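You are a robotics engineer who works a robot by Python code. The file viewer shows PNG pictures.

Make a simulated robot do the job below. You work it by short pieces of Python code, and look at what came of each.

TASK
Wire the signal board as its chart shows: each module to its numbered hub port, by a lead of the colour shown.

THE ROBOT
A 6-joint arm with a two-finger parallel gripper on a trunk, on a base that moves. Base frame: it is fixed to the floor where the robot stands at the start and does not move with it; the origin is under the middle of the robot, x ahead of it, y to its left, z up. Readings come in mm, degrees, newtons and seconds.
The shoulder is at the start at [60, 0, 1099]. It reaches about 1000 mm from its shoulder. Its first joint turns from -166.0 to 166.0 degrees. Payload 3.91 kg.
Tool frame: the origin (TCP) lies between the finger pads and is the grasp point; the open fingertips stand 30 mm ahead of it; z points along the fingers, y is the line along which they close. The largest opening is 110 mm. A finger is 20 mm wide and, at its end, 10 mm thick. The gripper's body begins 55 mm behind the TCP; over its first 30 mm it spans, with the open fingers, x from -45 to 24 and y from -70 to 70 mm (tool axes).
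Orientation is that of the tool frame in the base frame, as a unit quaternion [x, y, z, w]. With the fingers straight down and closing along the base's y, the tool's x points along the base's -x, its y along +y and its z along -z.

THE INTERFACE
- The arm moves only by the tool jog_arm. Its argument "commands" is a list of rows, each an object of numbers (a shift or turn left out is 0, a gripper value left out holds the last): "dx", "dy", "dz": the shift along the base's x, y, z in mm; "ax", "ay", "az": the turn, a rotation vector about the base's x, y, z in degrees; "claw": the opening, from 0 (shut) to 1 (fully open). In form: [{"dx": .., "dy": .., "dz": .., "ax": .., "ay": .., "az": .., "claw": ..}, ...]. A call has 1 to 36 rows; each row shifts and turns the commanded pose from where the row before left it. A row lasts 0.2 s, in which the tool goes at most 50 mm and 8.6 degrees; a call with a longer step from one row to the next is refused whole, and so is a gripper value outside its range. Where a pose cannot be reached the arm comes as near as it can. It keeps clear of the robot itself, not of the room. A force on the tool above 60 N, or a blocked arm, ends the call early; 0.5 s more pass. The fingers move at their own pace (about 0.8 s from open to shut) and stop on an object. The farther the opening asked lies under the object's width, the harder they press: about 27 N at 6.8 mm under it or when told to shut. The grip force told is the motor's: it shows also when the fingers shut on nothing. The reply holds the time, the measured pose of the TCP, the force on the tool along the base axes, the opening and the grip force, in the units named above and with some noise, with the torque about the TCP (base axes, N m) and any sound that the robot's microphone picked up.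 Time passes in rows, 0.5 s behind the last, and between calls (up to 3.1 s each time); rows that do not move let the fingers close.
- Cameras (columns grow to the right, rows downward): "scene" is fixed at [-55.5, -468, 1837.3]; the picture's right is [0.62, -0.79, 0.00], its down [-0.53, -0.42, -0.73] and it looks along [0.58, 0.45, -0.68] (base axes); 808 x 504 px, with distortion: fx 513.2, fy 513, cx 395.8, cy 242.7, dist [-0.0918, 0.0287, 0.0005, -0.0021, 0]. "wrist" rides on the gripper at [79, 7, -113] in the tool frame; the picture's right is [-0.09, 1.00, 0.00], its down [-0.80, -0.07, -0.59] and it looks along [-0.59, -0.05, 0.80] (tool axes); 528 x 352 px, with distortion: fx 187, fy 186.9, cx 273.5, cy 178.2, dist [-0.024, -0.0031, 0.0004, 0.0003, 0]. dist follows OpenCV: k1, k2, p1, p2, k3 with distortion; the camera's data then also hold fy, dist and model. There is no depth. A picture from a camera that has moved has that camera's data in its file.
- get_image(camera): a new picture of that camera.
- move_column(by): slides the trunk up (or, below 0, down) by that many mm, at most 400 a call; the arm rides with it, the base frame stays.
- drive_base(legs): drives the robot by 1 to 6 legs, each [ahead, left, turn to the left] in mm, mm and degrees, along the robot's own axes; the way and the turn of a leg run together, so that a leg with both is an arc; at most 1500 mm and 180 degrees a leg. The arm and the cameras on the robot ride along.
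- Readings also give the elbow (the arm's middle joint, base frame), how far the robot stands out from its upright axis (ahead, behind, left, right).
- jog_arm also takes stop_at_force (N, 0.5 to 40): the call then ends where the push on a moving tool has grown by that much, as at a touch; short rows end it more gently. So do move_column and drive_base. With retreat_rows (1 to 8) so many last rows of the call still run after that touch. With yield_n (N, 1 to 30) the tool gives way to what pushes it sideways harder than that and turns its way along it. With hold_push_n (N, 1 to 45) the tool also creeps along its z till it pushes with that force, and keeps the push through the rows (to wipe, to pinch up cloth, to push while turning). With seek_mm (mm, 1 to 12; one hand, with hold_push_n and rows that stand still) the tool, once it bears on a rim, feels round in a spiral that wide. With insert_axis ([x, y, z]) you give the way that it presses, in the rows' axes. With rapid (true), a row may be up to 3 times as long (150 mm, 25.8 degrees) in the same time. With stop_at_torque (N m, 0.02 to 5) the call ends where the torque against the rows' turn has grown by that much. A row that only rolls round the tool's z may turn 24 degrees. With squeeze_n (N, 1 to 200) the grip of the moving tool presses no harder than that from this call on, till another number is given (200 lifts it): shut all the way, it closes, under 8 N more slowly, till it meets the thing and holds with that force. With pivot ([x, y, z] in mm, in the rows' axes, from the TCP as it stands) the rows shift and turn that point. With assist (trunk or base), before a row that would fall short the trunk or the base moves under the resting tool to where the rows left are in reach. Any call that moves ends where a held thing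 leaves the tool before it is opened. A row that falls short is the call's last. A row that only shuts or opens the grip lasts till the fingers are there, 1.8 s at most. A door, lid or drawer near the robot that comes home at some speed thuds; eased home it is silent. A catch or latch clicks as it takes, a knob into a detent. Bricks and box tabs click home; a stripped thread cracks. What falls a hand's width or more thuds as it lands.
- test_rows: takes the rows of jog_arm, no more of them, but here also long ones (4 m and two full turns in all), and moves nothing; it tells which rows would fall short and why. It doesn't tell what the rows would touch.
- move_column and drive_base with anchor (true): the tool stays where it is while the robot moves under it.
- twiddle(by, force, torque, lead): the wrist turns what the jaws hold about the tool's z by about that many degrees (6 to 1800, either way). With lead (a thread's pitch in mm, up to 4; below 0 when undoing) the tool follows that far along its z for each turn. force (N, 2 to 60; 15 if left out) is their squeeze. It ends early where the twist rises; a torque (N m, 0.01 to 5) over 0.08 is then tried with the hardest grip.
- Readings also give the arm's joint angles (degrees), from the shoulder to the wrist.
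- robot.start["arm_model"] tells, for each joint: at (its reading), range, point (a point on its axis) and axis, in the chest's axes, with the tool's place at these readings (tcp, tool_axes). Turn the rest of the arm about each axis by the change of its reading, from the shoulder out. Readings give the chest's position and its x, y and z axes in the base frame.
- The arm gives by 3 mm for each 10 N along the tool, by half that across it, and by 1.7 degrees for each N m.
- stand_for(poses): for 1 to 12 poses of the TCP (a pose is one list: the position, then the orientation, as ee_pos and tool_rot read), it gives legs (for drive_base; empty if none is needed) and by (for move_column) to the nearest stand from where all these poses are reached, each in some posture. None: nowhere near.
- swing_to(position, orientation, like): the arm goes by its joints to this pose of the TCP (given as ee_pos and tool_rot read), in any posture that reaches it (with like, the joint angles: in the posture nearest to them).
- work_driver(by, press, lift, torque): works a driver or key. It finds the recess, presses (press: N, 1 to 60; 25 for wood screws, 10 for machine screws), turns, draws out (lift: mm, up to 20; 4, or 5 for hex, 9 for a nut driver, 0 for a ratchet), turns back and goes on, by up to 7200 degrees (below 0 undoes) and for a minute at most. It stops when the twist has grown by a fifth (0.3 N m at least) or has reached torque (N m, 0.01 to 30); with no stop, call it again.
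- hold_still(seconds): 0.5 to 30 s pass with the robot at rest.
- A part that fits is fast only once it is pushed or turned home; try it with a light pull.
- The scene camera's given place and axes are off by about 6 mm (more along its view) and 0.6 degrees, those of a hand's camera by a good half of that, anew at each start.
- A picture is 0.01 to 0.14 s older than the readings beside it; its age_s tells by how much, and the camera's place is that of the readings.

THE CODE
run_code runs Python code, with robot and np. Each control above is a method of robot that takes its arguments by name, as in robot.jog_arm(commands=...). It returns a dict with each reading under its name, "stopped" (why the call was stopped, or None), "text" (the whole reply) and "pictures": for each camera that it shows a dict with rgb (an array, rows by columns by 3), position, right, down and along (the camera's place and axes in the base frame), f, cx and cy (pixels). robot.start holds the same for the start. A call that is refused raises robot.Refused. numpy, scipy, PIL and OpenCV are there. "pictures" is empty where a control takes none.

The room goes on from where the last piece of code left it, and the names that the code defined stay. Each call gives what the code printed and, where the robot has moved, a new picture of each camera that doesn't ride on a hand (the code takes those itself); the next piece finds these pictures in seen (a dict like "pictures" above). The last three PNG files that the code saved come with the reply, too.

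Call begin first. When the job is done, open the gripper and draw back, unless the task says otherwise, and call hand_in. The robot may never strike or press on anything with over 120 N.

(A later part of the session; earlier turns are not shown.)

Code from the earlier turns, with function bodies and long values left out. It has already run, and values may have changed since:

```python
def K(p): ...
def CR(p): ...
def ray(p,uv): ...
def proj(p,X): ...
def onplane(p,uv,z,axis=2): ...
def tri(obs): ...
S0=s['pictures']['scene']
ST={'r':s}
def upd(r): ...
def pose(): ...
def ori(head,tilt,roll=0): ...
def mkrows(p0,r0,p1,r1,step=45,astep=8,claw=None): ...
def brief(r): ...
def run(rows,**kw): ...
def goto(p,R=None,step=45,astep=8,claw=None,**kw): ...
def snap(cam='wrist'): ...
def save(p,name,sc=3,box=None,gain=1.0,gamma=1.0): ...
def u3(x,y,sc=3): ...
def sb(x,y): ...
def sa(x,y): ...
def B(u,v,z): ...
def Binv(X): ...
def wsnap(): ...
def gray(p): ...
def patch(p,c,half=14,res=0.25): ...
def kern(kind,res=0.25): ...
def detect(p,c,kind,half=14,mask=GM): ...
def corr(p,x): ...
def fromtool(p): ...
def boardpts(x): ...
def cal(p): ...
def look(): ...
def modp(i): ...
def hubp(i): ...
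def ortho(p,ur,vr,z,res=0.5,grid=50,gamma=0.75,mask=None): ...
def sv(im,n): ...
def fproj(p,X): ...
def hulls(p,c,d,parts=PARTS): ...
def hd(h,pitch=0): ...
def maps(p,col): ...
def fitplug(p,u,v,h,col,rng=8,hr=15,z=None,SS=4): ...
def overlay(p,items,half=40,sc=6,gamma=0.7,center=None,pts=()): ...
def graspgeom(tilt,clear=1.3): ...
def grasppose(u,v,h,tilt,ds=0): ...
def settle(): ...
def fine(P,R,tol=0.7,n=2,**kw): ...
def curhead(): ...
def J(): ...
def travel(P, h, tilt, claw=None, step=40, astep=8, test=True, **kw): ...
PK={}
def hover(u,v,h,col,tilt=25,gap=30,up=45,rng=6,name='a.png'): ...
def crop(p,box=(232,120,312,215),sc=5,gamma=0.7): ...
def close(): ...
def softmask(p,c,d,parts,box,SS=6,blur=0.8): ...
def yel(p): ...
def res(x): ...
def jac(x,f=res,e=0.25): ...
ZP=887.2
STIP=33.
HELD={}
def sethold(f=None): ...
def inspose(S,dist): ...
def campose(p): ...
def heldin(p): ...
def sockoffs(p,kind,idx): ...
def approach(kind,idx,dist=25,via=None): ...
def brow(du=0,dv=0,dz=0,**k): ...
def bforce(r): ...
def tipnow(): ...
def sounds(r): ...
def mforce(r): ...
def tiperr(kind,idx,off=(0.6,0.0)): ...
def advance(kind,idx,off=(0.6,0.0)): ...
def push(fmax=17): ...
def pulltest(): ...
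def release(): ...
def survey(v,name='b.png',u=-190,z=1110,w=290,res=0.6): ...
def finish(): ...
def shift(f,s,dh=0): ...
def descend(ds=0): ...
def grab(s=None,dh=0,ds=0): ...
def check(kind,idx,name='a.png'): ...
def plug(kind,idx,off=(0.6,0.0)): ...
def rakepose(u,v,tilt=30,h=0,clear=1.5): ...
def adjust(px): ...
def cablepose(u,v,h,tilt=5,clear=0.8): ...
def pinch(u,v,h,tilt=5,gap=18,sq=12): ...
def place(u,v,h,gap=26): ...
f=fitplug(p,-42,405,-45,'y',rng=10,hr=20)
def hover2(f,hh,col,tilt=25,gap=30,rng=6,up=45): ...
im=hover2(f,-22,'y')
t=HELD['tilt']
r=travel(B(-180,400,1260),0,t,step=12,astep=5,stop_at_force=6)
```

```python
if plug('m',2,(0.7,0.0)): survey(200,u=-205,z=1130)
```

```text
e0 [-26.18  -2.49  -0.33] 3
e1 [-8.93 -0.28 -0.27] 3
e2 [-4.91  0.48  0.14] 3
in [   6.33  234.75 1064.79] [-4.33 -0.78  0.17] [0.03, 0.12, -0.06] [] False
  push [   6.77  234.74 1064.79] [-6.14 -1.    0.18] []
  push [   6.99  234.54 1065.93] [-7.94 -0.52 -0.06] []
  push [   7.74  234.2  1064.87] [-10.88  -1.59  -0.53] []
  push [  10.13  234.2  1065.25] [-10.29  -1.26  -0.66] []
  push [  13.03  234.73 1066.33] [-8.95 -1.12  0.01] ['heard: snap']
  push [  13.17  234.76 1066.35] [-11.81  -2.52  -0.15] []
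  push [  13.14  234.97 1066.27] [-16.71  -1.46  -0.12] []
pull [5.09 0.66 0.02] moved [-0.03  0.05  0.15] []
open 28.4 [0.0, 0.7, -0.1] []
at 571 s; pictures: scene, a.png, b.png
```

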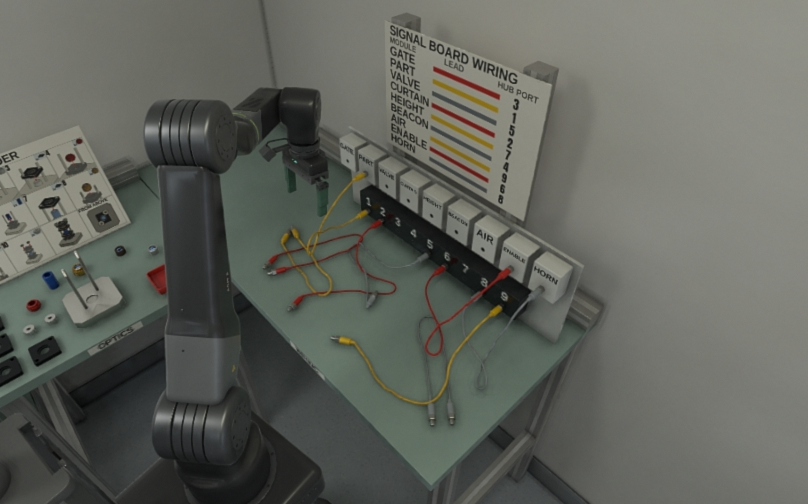

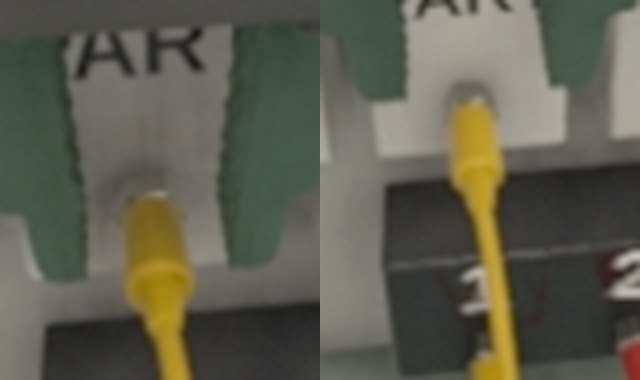

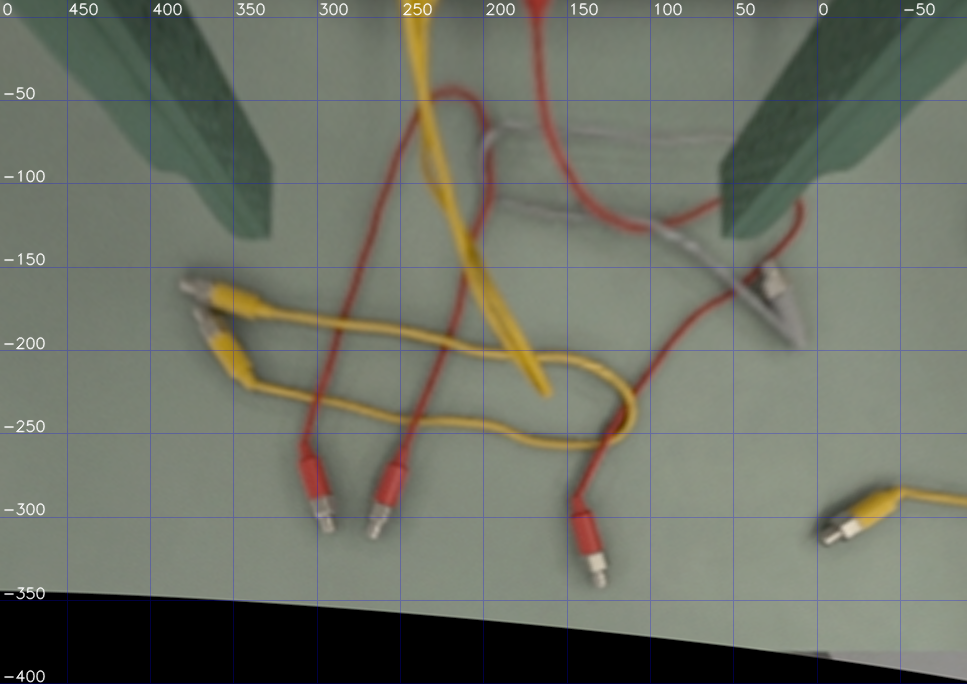

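```python
survey(-80,name='a.png',u=-215,z=1130,w=300,res=0.7)
P,R=cablepose(-180,305,83)
travel(B(-200,305,1060),83,5,claw=0.6)
travel(P+[0,0,70],83,5); settle(); p=look()
sv(ortho(p,(-260,-120),(230,400),883.5,res=0.3,grid=20),'b.png')
```

```text
at 578 s; pictures: scene, a.png, b.png
```

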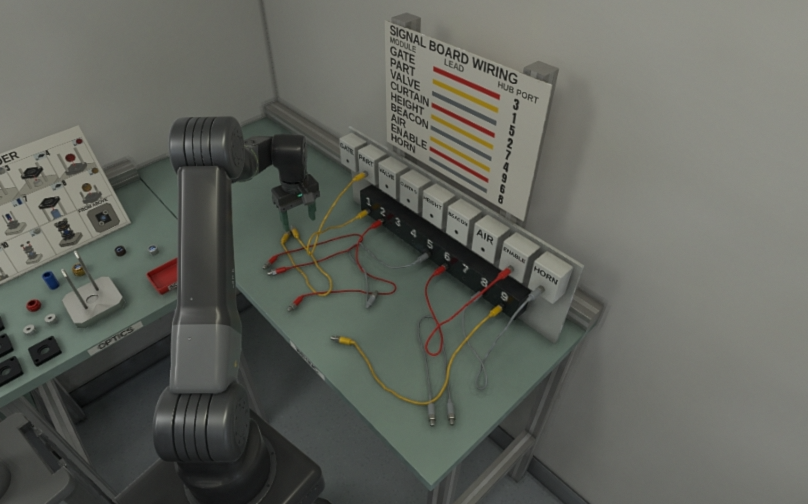

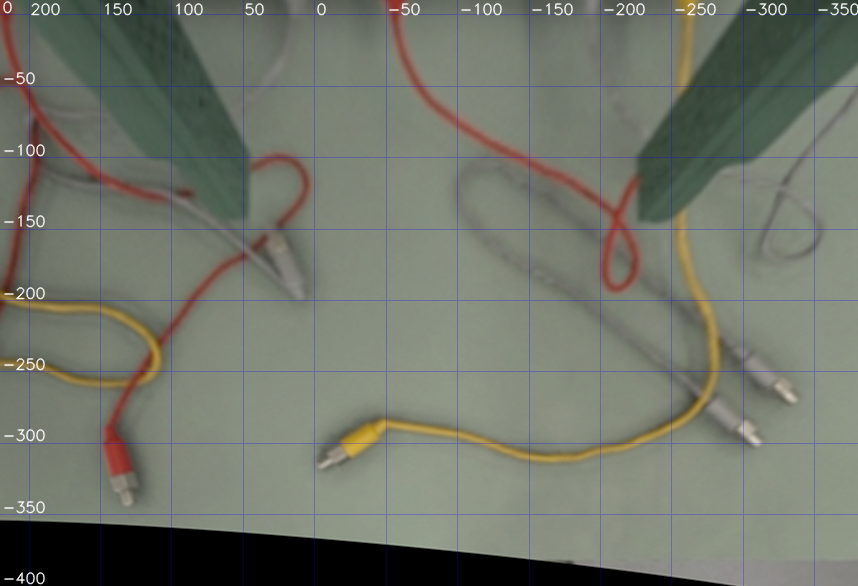

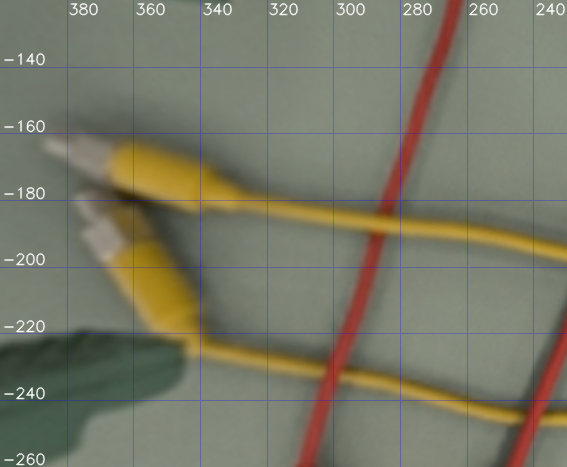

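```python
im=pinch(-183,307,82,gap=20)
run([brow(-2,0,10)]*3)
travel(B(-235,295,1005),70,5,step=10,astep=4)
travel(B(-285,220,1020),20,5,step=10,astep=4)
q1=snap('scene')
travel(B(-265,80,1050),-60,5,step=10,astep=4)
travel(B(-248,-90,1000),-90,5,step=10,astep=4)
settle(); p=look(); q2=snap('scene'); print(brief(ST['r']))
sv(np.hstack([im,crop(p,box=(212,100,332,195),sc=4)]),'a.png')
sv(np.hstack([save(q,'t.jpg',sc=3,box=(250,200,450,400),gamma=0.8) for q in (q1,q2)]),'b.png')
```

```text
t=582.9 pos=[591.8, 359.4, 912.4] F=[-0.3, -0.5, -0.4] T=[0.01, -0.02, -0.02] gap=19.5 grip=0.0 J=[-38.9, 60.3, 0.0, 62.1, 3.6, 53.5, -35.5] stop=None [0.03 0.47 0.86]
t=585.0 pos=[591.4, 360.3, 912.6] F=[-0.8, 0.4, -0.5] T=[0.01, 0.02, -0.02] gap=3.7 grip=13.8 J=[-38.9, 60.2, 0.0, 62.3, 3.6, 53.1, -35.6] stop=None
t=603.5 pos=[457.8, -18.4, 999.3] F=[-0.5, 0.5, -0.2] T=[0.02, 0.04, -0.03] gap=3.7 grip=13.8 J=[-9.2, 30.8, 0.0, 105.5, -6.8, 45.4, 113.8] stop=None
at 605 s; pictures: scene, a.png, b.png
```

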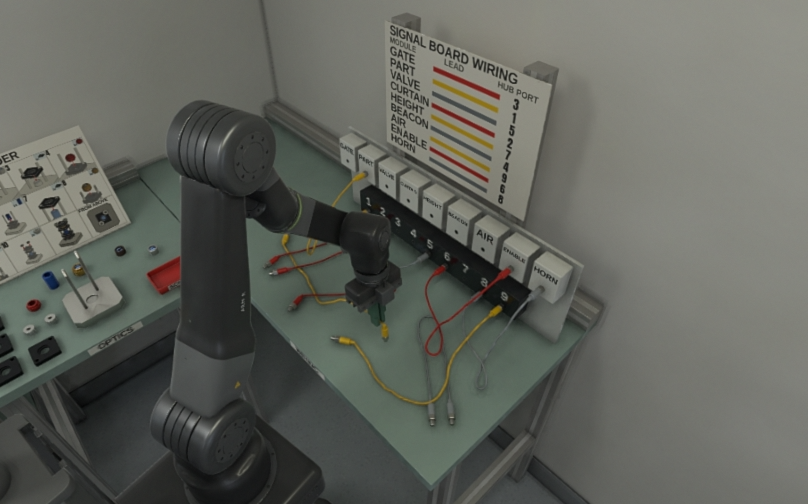

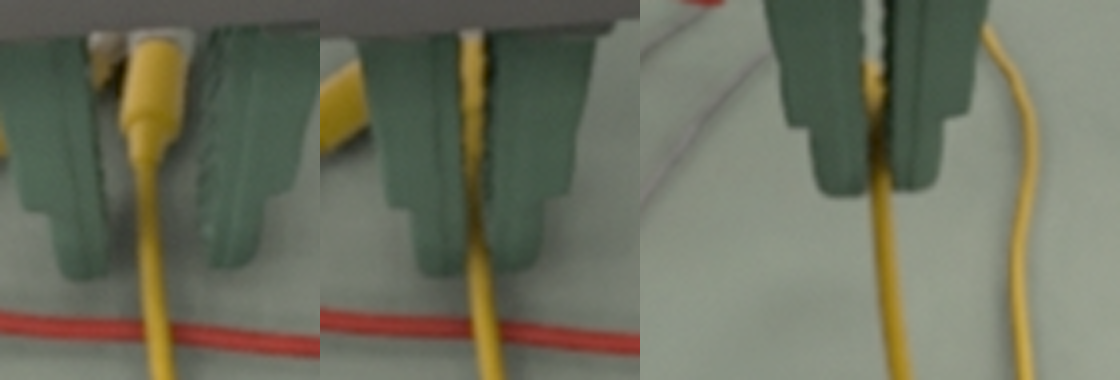

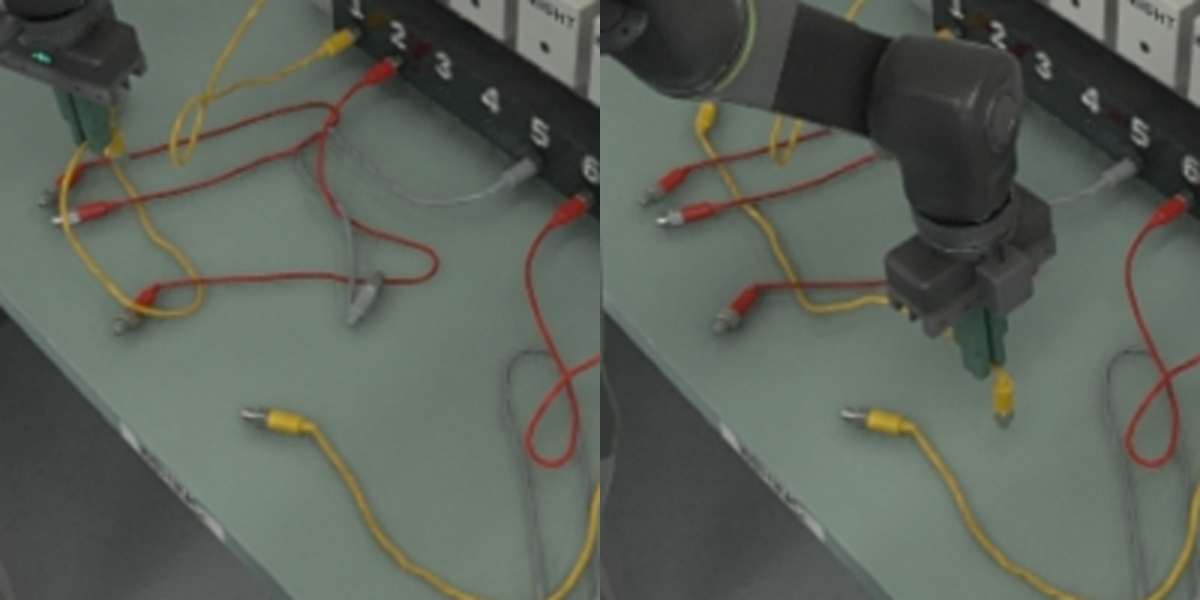

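```python
travel(B(-246,-100,972),-90,5,step=6)
travel(B(-246,-70,945),-90,5,step=5)
r=travel(B(-246,-45,916),-90,5,step=4,stop_at_force=4); print(brief(r))
r=run([dict(claw=20/110),{},{}]); r=run([dict(dz=10)]*8)
survey(100,u=-215,z=1130,w=310,res=0.62);
```

```text
t=615.3 pos=[468.7, 25.3, 916.1] F=[-0.1, -0.9, -0.5] T=[-0.01, -0.02, 0.01] gap=3.7 grip=13.8 J=[-15.0, 42.6, 0.0, 105.8, -8.4, 34.2, 121.8] stop=None
at 623 s; pictures: scene, b.png
```

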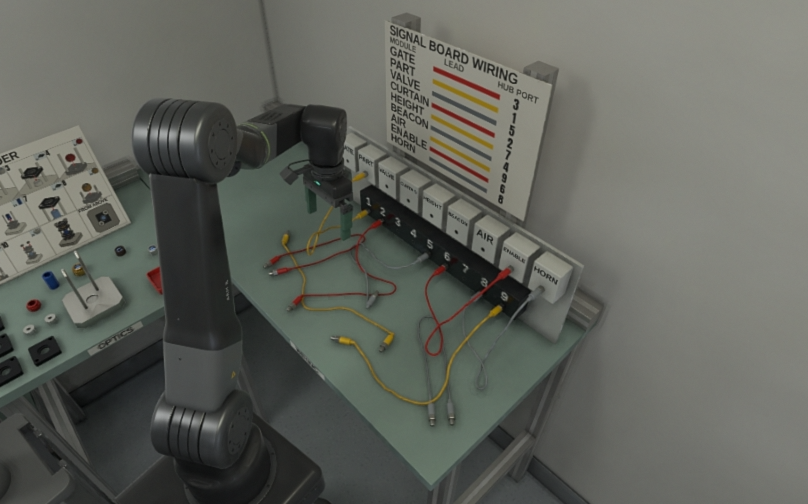

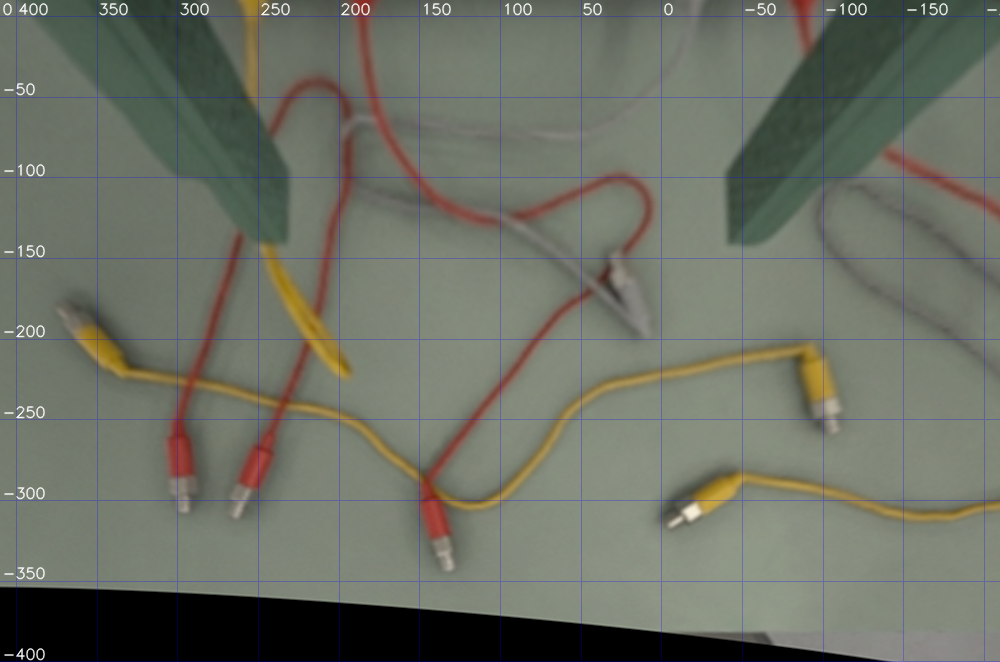

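```python
p=ST['sv']; f=fitplug(p,-280,252,152,'r'); print(f)
travel(B(-270,230,1080),90,10,claw=28/110)
travel(B(f[0],f[1],1020),f[2],25)
hover(*f,'r',gap=28);
```

```text
[-279.   251.3  155.9]
fit [-283.9  249.   157.9] t=630.7 pos=[493.2, 318.3, 960.8] F=[-1.4, -0.5, 0.5] T=[-0.03, 0.0, -0.02] gap=28.2 grip=0.1 J=[-33.9, 51.5, 0.0, 71.0, 24.9, 69.1, -123.5] stop=None
at 631 s; pictures: scene, a.png
```

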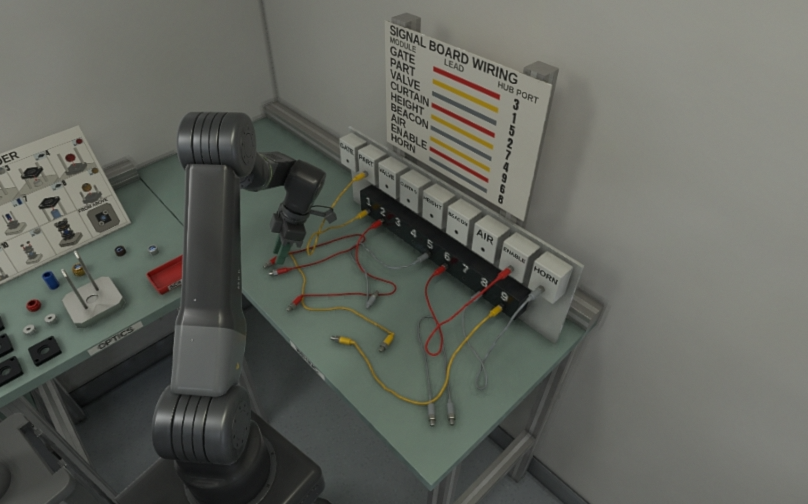

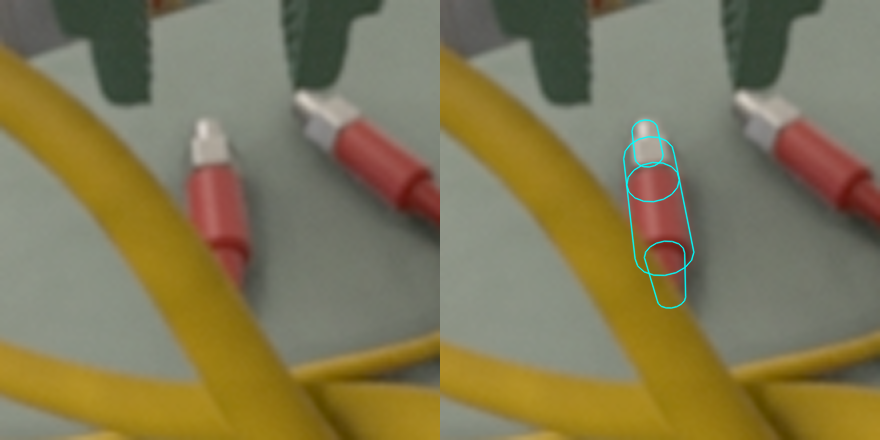

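```python
p=PK['ph']; print('cam',Binv(p['position']))
sv(crop(p,box=(0,0,528,230),sc=2),'a.png')
S=seen['scene']; save(S,'b.png',sc=5,box=(260,160,400,290),gamma=0.8)
q=ST['sv']; uvt=proj(q,B(-222,196,ZP))
X,e=tri([(S0,(309,254)),(q,uvt)]); print('tip',Binv(X),e)
for uv in [(340,197),(330,211),(322,226),(318,235),(310,243)]:
    print(uv,[Binv(onplane(S0,uv,z)).round(0) for z in (900,950,1000,1050)])
```

```text
cam [-164.17  188.83 1031.01]
tip [-239.13  173.56  984.28] [array([ 0.2, -0. ]), array([ 0.1, -0.3])]
(340, 197) [array([ 14., 392., 900.]), array([-23., 338., 950.]), array([ -60.,  284., 1000.]), array([ -97.,  230., 1050.])]
(330, 211) [array([-47., 359., 900.]), array([-81., 307., 950.]), array([-115.,  254., 1000.]), array([-148.,  202., 1050.])]
(322, 226) [array([-104.,  321.,  900.]), array([-134.,  270.,  950.]), array([-165.,  220., 1000.]), array([-196.,  170., 1050.])]
(318, 235) [array([-134.,  297.,  900.]), array([-163.,  248.,  950.]), array([-192.,  199., 1000.]), array([-221.,  150., 1050.])]
(310, 243) [array([-169.,  286.,  900.]), array([-197.,  237.,  950.]), array([-224.,  189., 1000.]), array([-251.,  141., 1050.])]
at 631 s; pictures: a.png, b.png
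```

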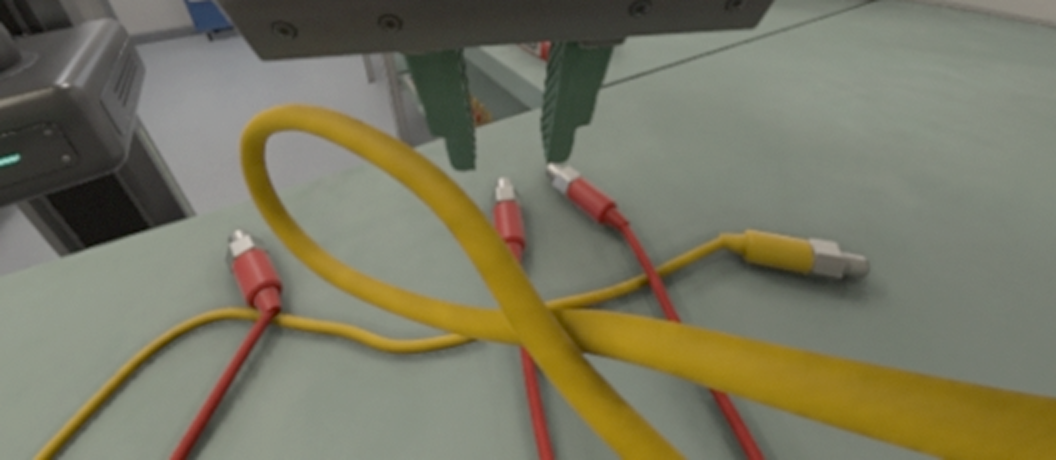

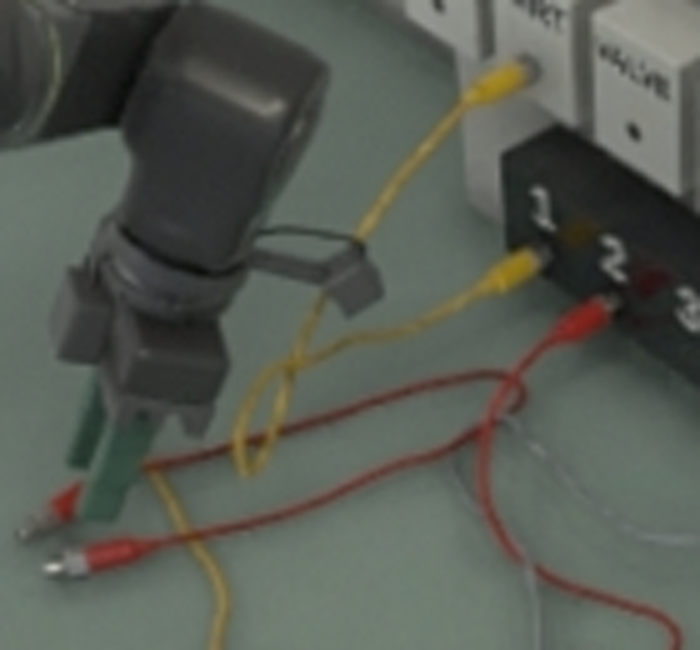

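```python
PK['f']=shift(PK['f'],1.0)
P,R=grasppose(*PK['f'],25)
r=goto(P+[0,0,15],R,step=4,stop_at_force=4); print(brief(r))
if not r['stopped']:
    descend(); close(); sethold()
    PK['i0']=overlay(PK['p1'],[heldin(PK['p1'])],half=36,sc=5,center=(272,165))
    q=snap('scene')
    r=run([brow(-0.5,0,5)]*17,stop_at_force=5); print(brief(r))
    p=look()
    sv(PK['i0'],'a.png'); sv(crop(p,box=(0,0,528,230),sc=2),'b.png'); save(q,'c.png',sc=4,box=(260,160,400,290),gamma=0.8)
```

```text
t=632.9 pos=[488.4, 320.0, 925.0] F=[-1.0, 1.0, -0.1] T=[0.0, 0.02, 0.01] gap=28.2 grip=0.1 J=[-34.5, 55.1, 0.0, 70.9, 24.8, 67.1, -126.4] stop=None
down [ 0.51 -1.77 -0.5 ] [0.3, -0.9, 0.5] [-34.3, 56.1, 0.0, 71.5, 25.3, 65.2, -127.1]
closed t=637.6 pos=[489.8, 317.9, 914.2] F=[0.0, -1.5, 4.1] T=[-0.01, 0.06, -0.01] gap=12.6 grip=27.3 J=[-34.3, 56.0, 0.0, 71.4, 25.3, 65.5, -127.1] stop=None
{'c': array([ 2.03,  2.  , 28.43]), 'd': array([-0.91,  0.  ,  0.42]), 'tilt': np.float64(25.114487941308553), 'col': 'r'}
t=641.4 pos=[479.1, 320.9, 997.1] F=[-0.7, 0.7, -0.1] T=[-0.01, 0.03, -0.01] gap=12.6 grip=26.8 J=[-35.1, 47.4, 0.0, 71.7, 24.1, 72.7, -122.7] stop=None
at 641 s; pictures: scene, a.png, b.png, c.png
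```

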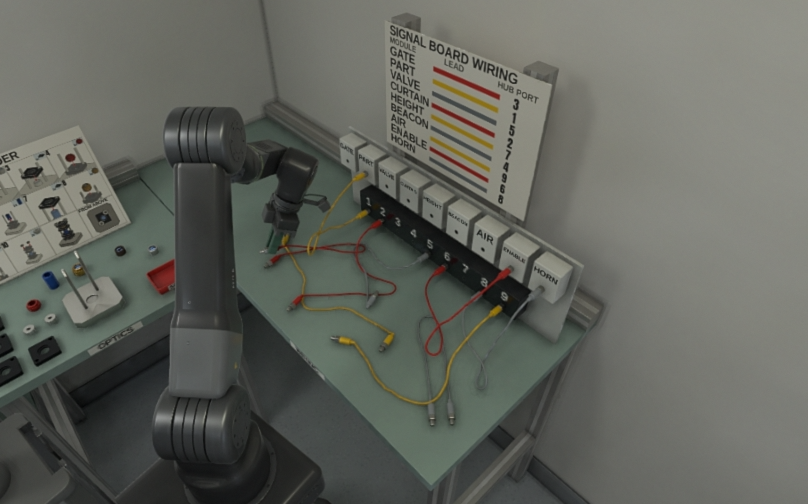

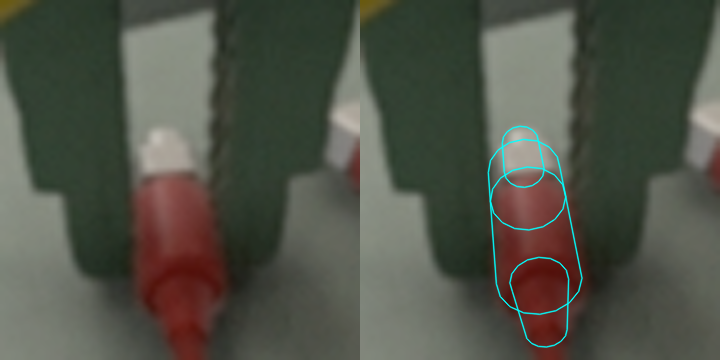

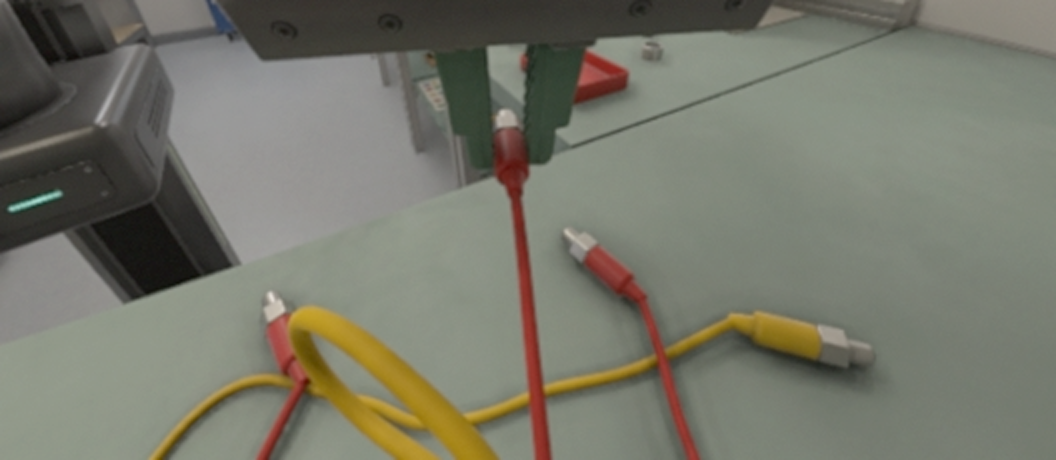

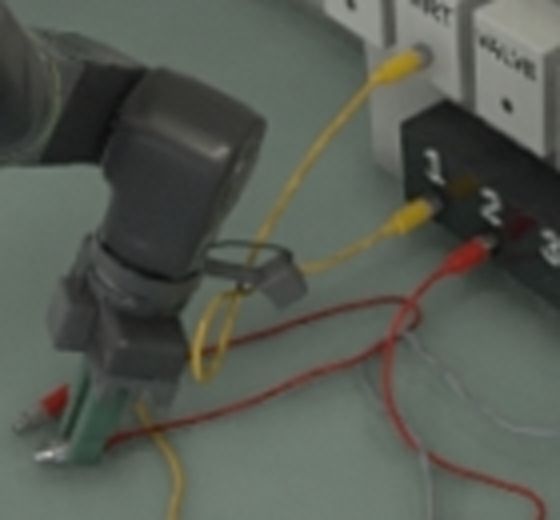

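```python
t=HELD['tilt']
travel(B(-285,150,1000),120,t,step=10,astep=4)
travel(B(-230,105,1010),60,t,step=10,astep=4)
travel(B(-110,108,990),0,t,step=10,astep=4)
approach('h',3);
```

```text
t=653.7 pos=[669.7, 151.6, 969.3] F=[-0.5, -0.3, 0.2] T=[0.03, 0.0, -0.02] gap=12.6 grip=26.7 J=[-23.5, 49.6, 0.0, 83.4, -29.0, 28.7, 56.5] stop=None
tip-socket [-26.47  -0.74  -0.6 ] offs {4: [0.3, -0.5, 0.9]}
at 654 s; pictures: scene, a.png
```

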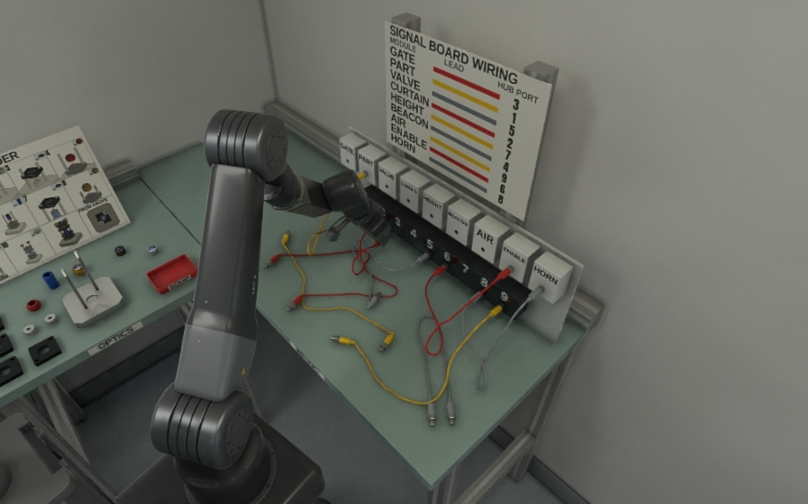

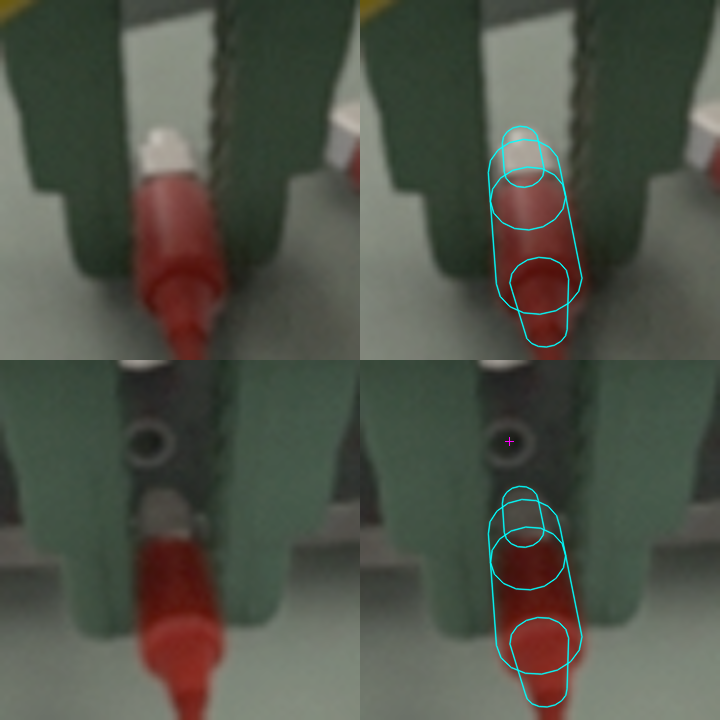

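```python
adjust(-0.6)
if plug('h',3,(0.7,0.0)): survey(150,u=-215,z=1140,w=280,res=0.58)
```

```text
adjust dz,ds -0.36097706248832606 -0.6052881111268471
e0 [-27.08  -1.69  -0.46] 1
e1 [-10.23   0.49   0.68] 1
e2 [-4.34 -0.04 -0.55] 1
in [  6.25 116.42 943.32] [-3.72 -0.82 -1.69] [0.03, 0.18, -0.03] [] False
  push [  6.71 116.17 942.42] [-5.23  0.67 -2.75] []
  push [  9.02 116.89 943.04] [-5.86 -0.13 -0.76] []
  push [  8.44 118.19 943.54] [-8.36 -0.62 -0.58] []
  push [  9.88 116.01 942.55] [-10.43  -0.24   0.18] []
  push [  9.73 116.15 942.29] [-12.64  -1.44  -0.75] []
  push [ 13.33 116.83 941.24] [-10.69  -0.47  -0.9 ] ['heard: snap']
  push [ 13.8  116.79 942.55] [-11.21  -0.2   -0.54] []
  push [ 13.85 116.73 942.57] [-15.52  -0.2   -0.19] []
pull [ 4.42 -2.01 -1.77] moved [-0.   -0.02  0.19] []
open 27.6 [-0.8, 0.8, 0.3] []
at 677 s; pictures: scene, a.png, b.png
```

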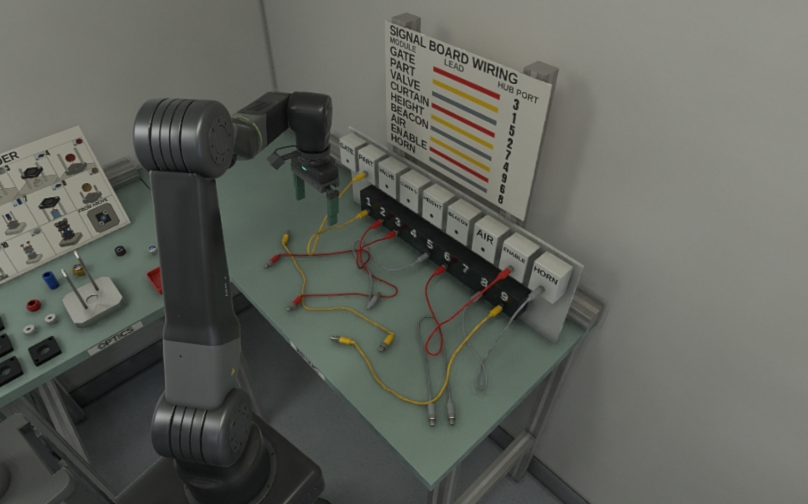

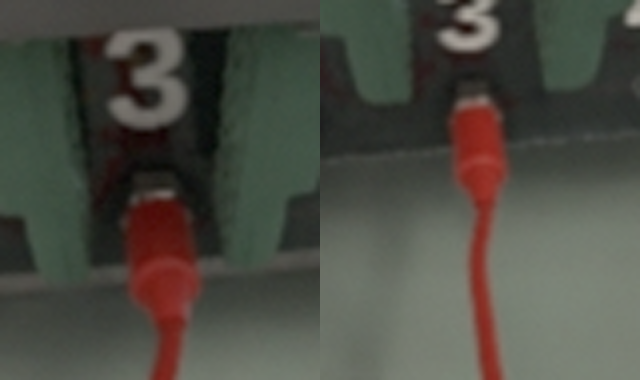

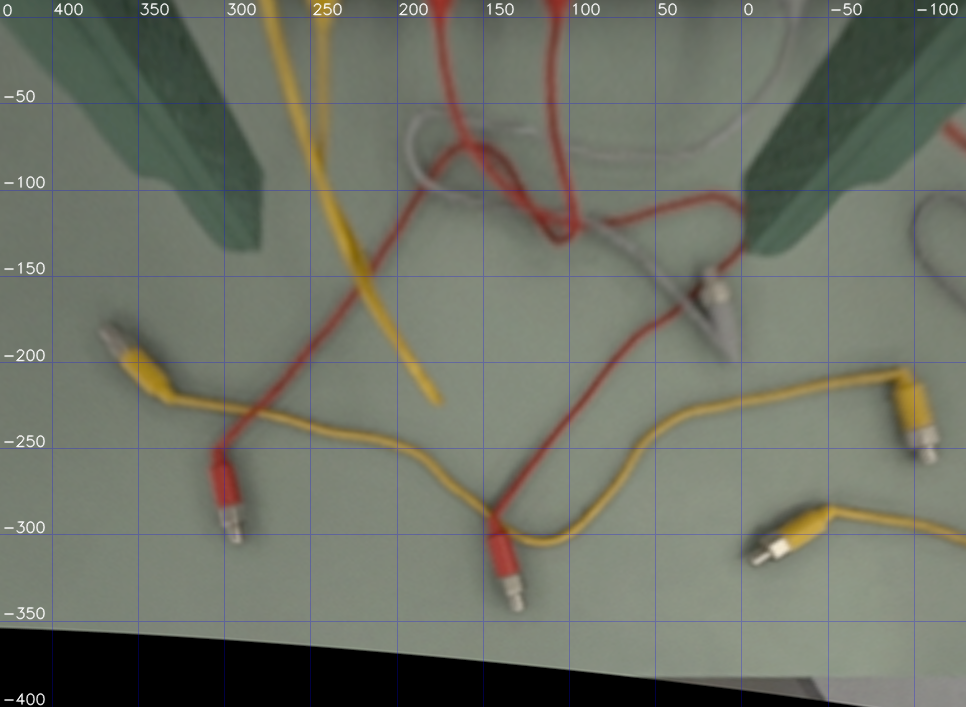

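```python
p=ST['sv']; f=fitplug(p,-270,299,192,'r'); print(f)
travel(B(-270,299,1110),100,10,claw=28/110)
travel(B(f[0],f[1],1060),f[2],25)
hover(*f,'r',gap=28);
```

```text
[-270.5  299.4  190. ]
fit [-273.2  296.2  191.4] t=684.1 pos=[513.8, 369.5, 954.4] F=[-0.3, -0.5, -1.1] T=[-0.01, 0.04, 0.01] gap=28.2 grip=0.2 J=[-39.9, 60.7, 0.0, 53.8, 15.7, 85.4, -144.4] stop=None
at 684 s; pictures: scene, a.png
```

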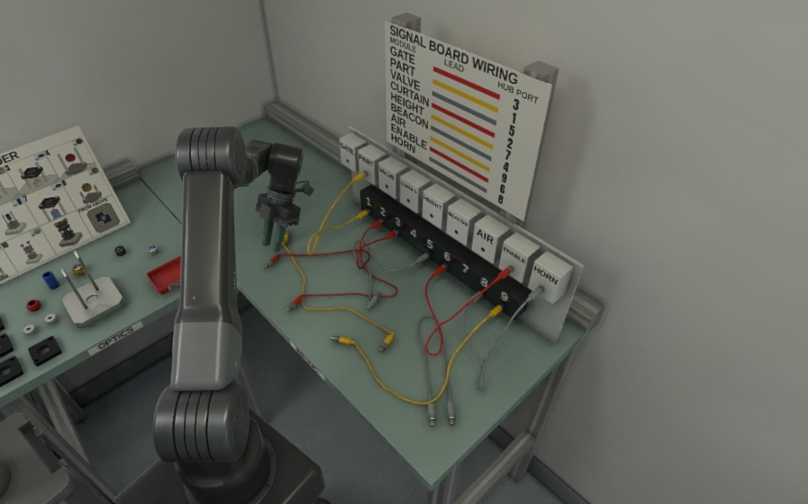

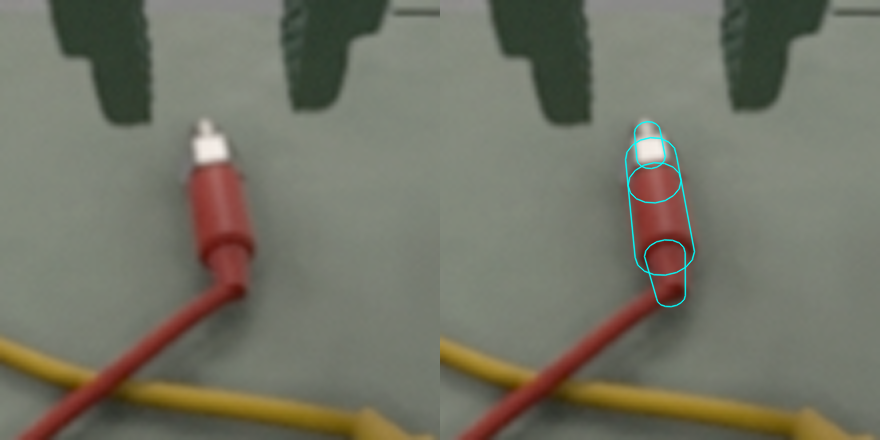

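```python
grab(s=1.2)
t=HELD['tilt']
travel(B(-215,335,1010),170,t,step=10,astep=4)
travel(B(-160,345,1060),90,t,step=10,astep=4)
r=travel(B(-95,320,1085),0,t,step=10,astep=4); print(brief(r))
approach('m',1);
```

```text
down [ 1.54  1.11 -0.6 ] [0.1, 0.6, -0.4] [-40.3, 64.0, 0.0, 54.9, 15.5, 81.6, -146.4]
closed t=688.6 pos=[508.6, 367.1, 913.2] F=[0.5, 0.7, 2.9] T=[0.02, 0.06, -0.03] gap=13.0 grip=26.6 J=[-40.2, 63.9, 0.0, 55.1, 15.5, 81.5, -146.6] stop=None
{'c': array([ 2.26,  2.  , 27.75]), 'd': array([-0.9 ,  0.  ,  0.43]), 'tilt': np.float64(25.20426803864653), 'col': 'r'}
t=701.9 pos=[680.8, 359.7, 1085.1] F=[0.1, 0.3, -1.3] T=[0.0, 0.01, -0.01] gap=12.3 grip=26.9 J=[-40.2, 52.4, 0.0, 54.6, -22.5, 58.0, 59.2] stop=None
t=704.3 pos=[704.5, 345.5, 1092.6] F=[0.1, 0.3, -0.7] T=[-0.02, -0.02, -0.05] gap=12.3 grip=26.9 J=[-38.0, 53.7, 0.0, 50.5, -21.2, 59.9, 55.5] stop=None
tip-socket [-25.44  -0.36   0.63] offs {1: [-0.5, -0.2, 0.8], 3: [-0.3, 0.0, 1.0], 4: [-0.3, 0.0, 1.0]}
at 704 s; pictures: scene, a.png
```

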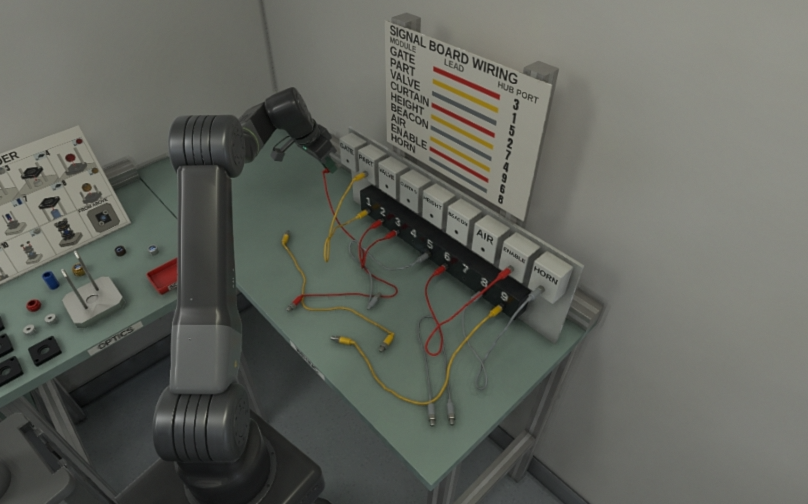

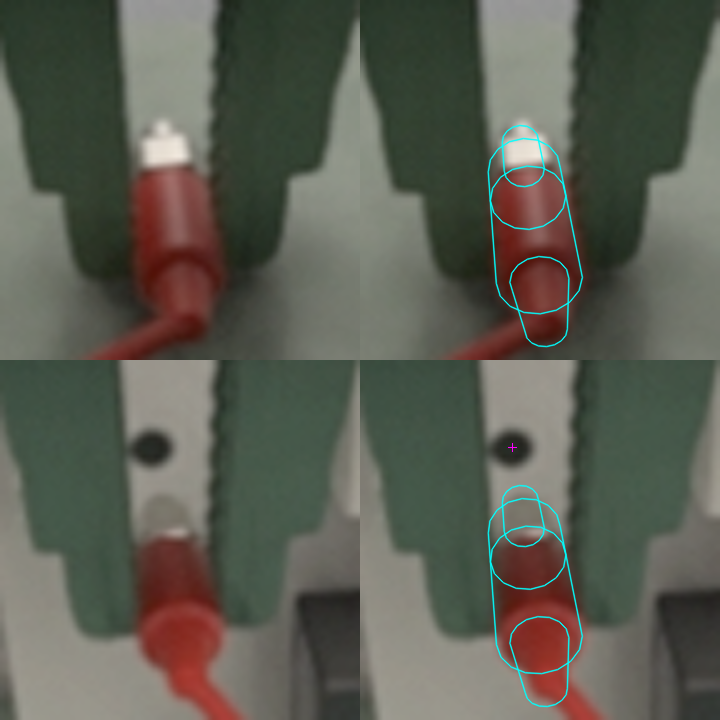

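```python
def repitch(deg,dz):
    d=HELD['d']; up=np.cross(d,[0,1,0]); up=-up if up[2]>0 else up
    tip=HELD['c']+STIP*d+dz*up; a=np.radians(deg)
    d2=d*np.cos(a)+up*np.sin(a)
    HELD.update(d=d2,c=tip-STIP*d2,tilt=np.degrees(np.arctan2(d2[2],-d2[0]))); print(HELD)
repitch(-4,-1.3)
approach('m',1);
```

```text
{'c': array([ 1.76,  2.  , 26.88]), 'd': array([-0.87,  0.  ,  0.49]), 'tilt': np.float64(29.20426803864653), 'col': 'r'}
t=706.9 pos=[703.9, 345.1, 1090.4] F=[-0.6, 0.8, 1.1] T=[0.0, 0.02, 0.01] gap=12.3 grip=27.4 J=[-38.7, 52.9, 0.0, 54.5, -26.5, 55.5, 60.9] stop=None
tip-socket [-24.42  -0.83  -0.94] offs {3: [0.2, -0.2, 1.0], 4: [0.0, -0.2, 1.0]}
at 707 s; pictures: scene, a.png
```

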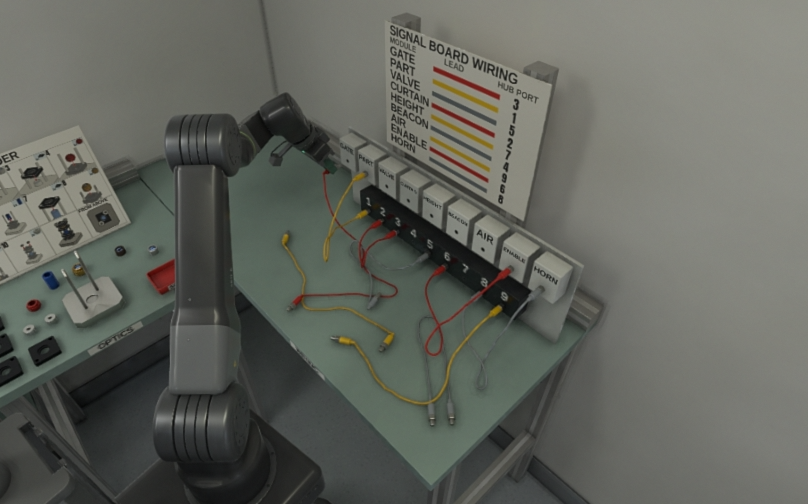

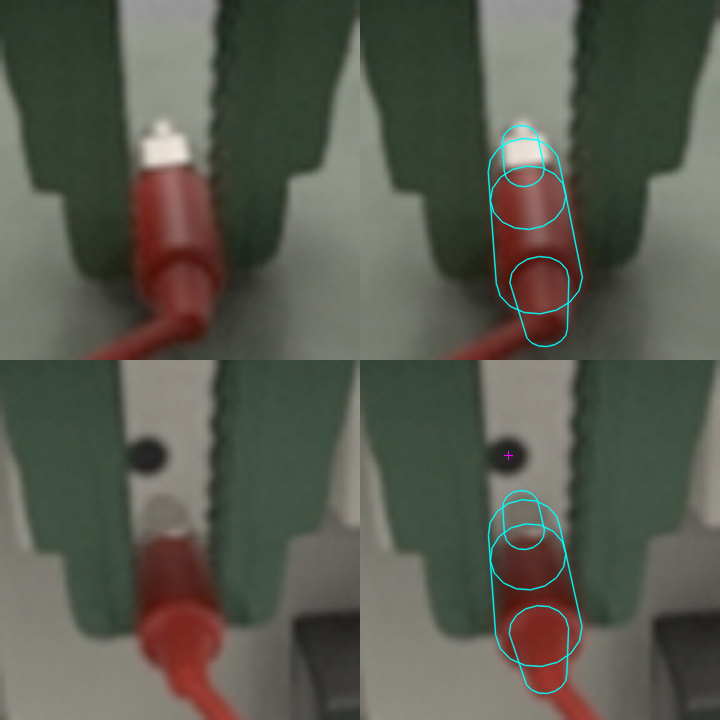

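```python
adjust(-0.4)
if plug('m',1,(0.8,0.0)): survey(100,u=-215,z=1140,w=290,res=0.58)
```

```text
adjust dz,ds -0.26809110549472326 -0.3836265691755557
e0 [-24.81  -1.62  -0.96] 2
e1 [-9.68 -0.86 -0.16] 2
e2 [-3.81 -0.83 -0.95] 2
in [   4.6   312.88 1066.33] [-4.48 -2.87 -1.91] [-0.04, 0.26, -0.1] [] False
  push [   5.95  313.45 1067.15] [-5.28 -1.57 -0.29] []
  push [   6.59  312.06 1066.75] [-8.07 -1.95 -0.48] []
  push [   7.    312.03 1066.85] [-9.48 -2.29 -0.51] []
  push [   8.13  313.07 1066.08] [-11.78  -2.59  -0.76] []
  push [  11.37  313.83 1065.95] [-9.15 -0.79 -0.38] ['heard: snap']
  push [  11.25  312.26 1066.75] [-9.79 -0.83 -0.62] []
  push [  11.23  312.23 1066.66] [-13.1   -1.78   0.17] []
pull [ 4.65  1.68 -1.48] moved [-0.01 -0.02  0.03] []
open 28.5 [0.3, 0.2, 0.9] []
at 730 s; pictures: scene, a.png, b.png
```

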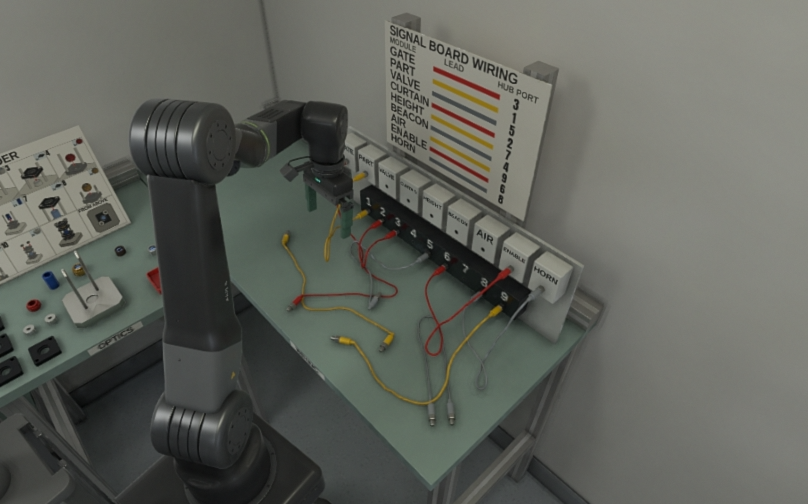

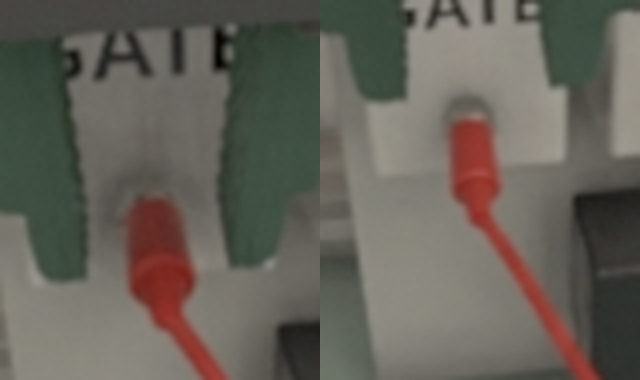

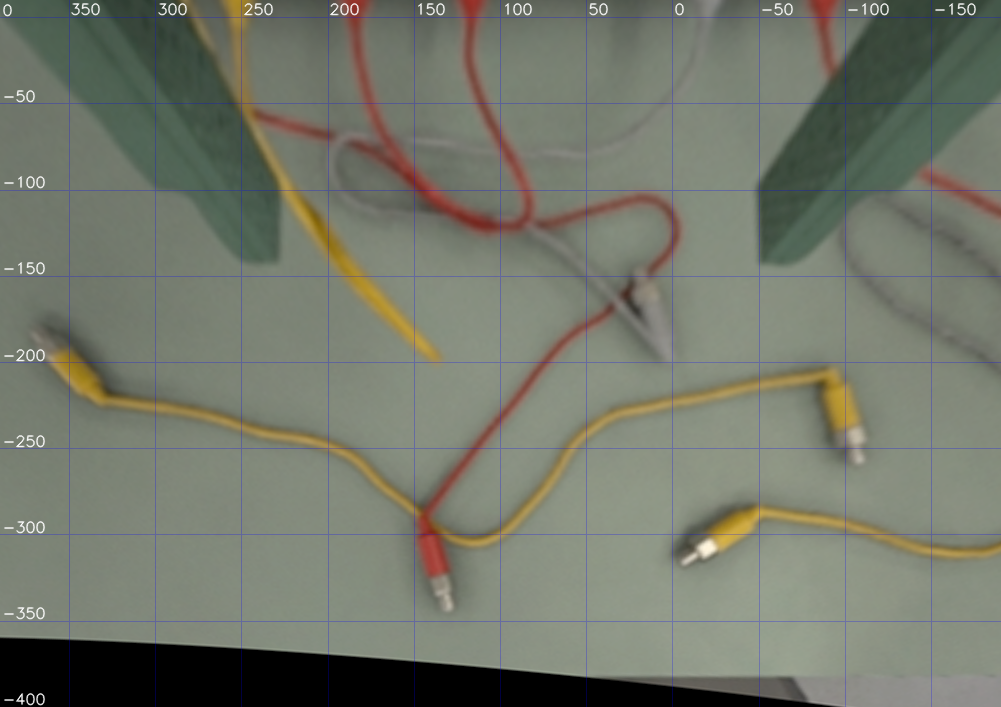

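```python
P,R=cablepose(-142,58,45)
travel(B(-180,40,1100),45,5,claw=0.7)
travel(P+[0,0,80],45,5); settle(); p=look()
sv(ortho(p,(-230,-70),(-40,160),884,res=0.25,grid=20),'a.png')
```

```text
at 733 s; pictures: scene, a.png
```

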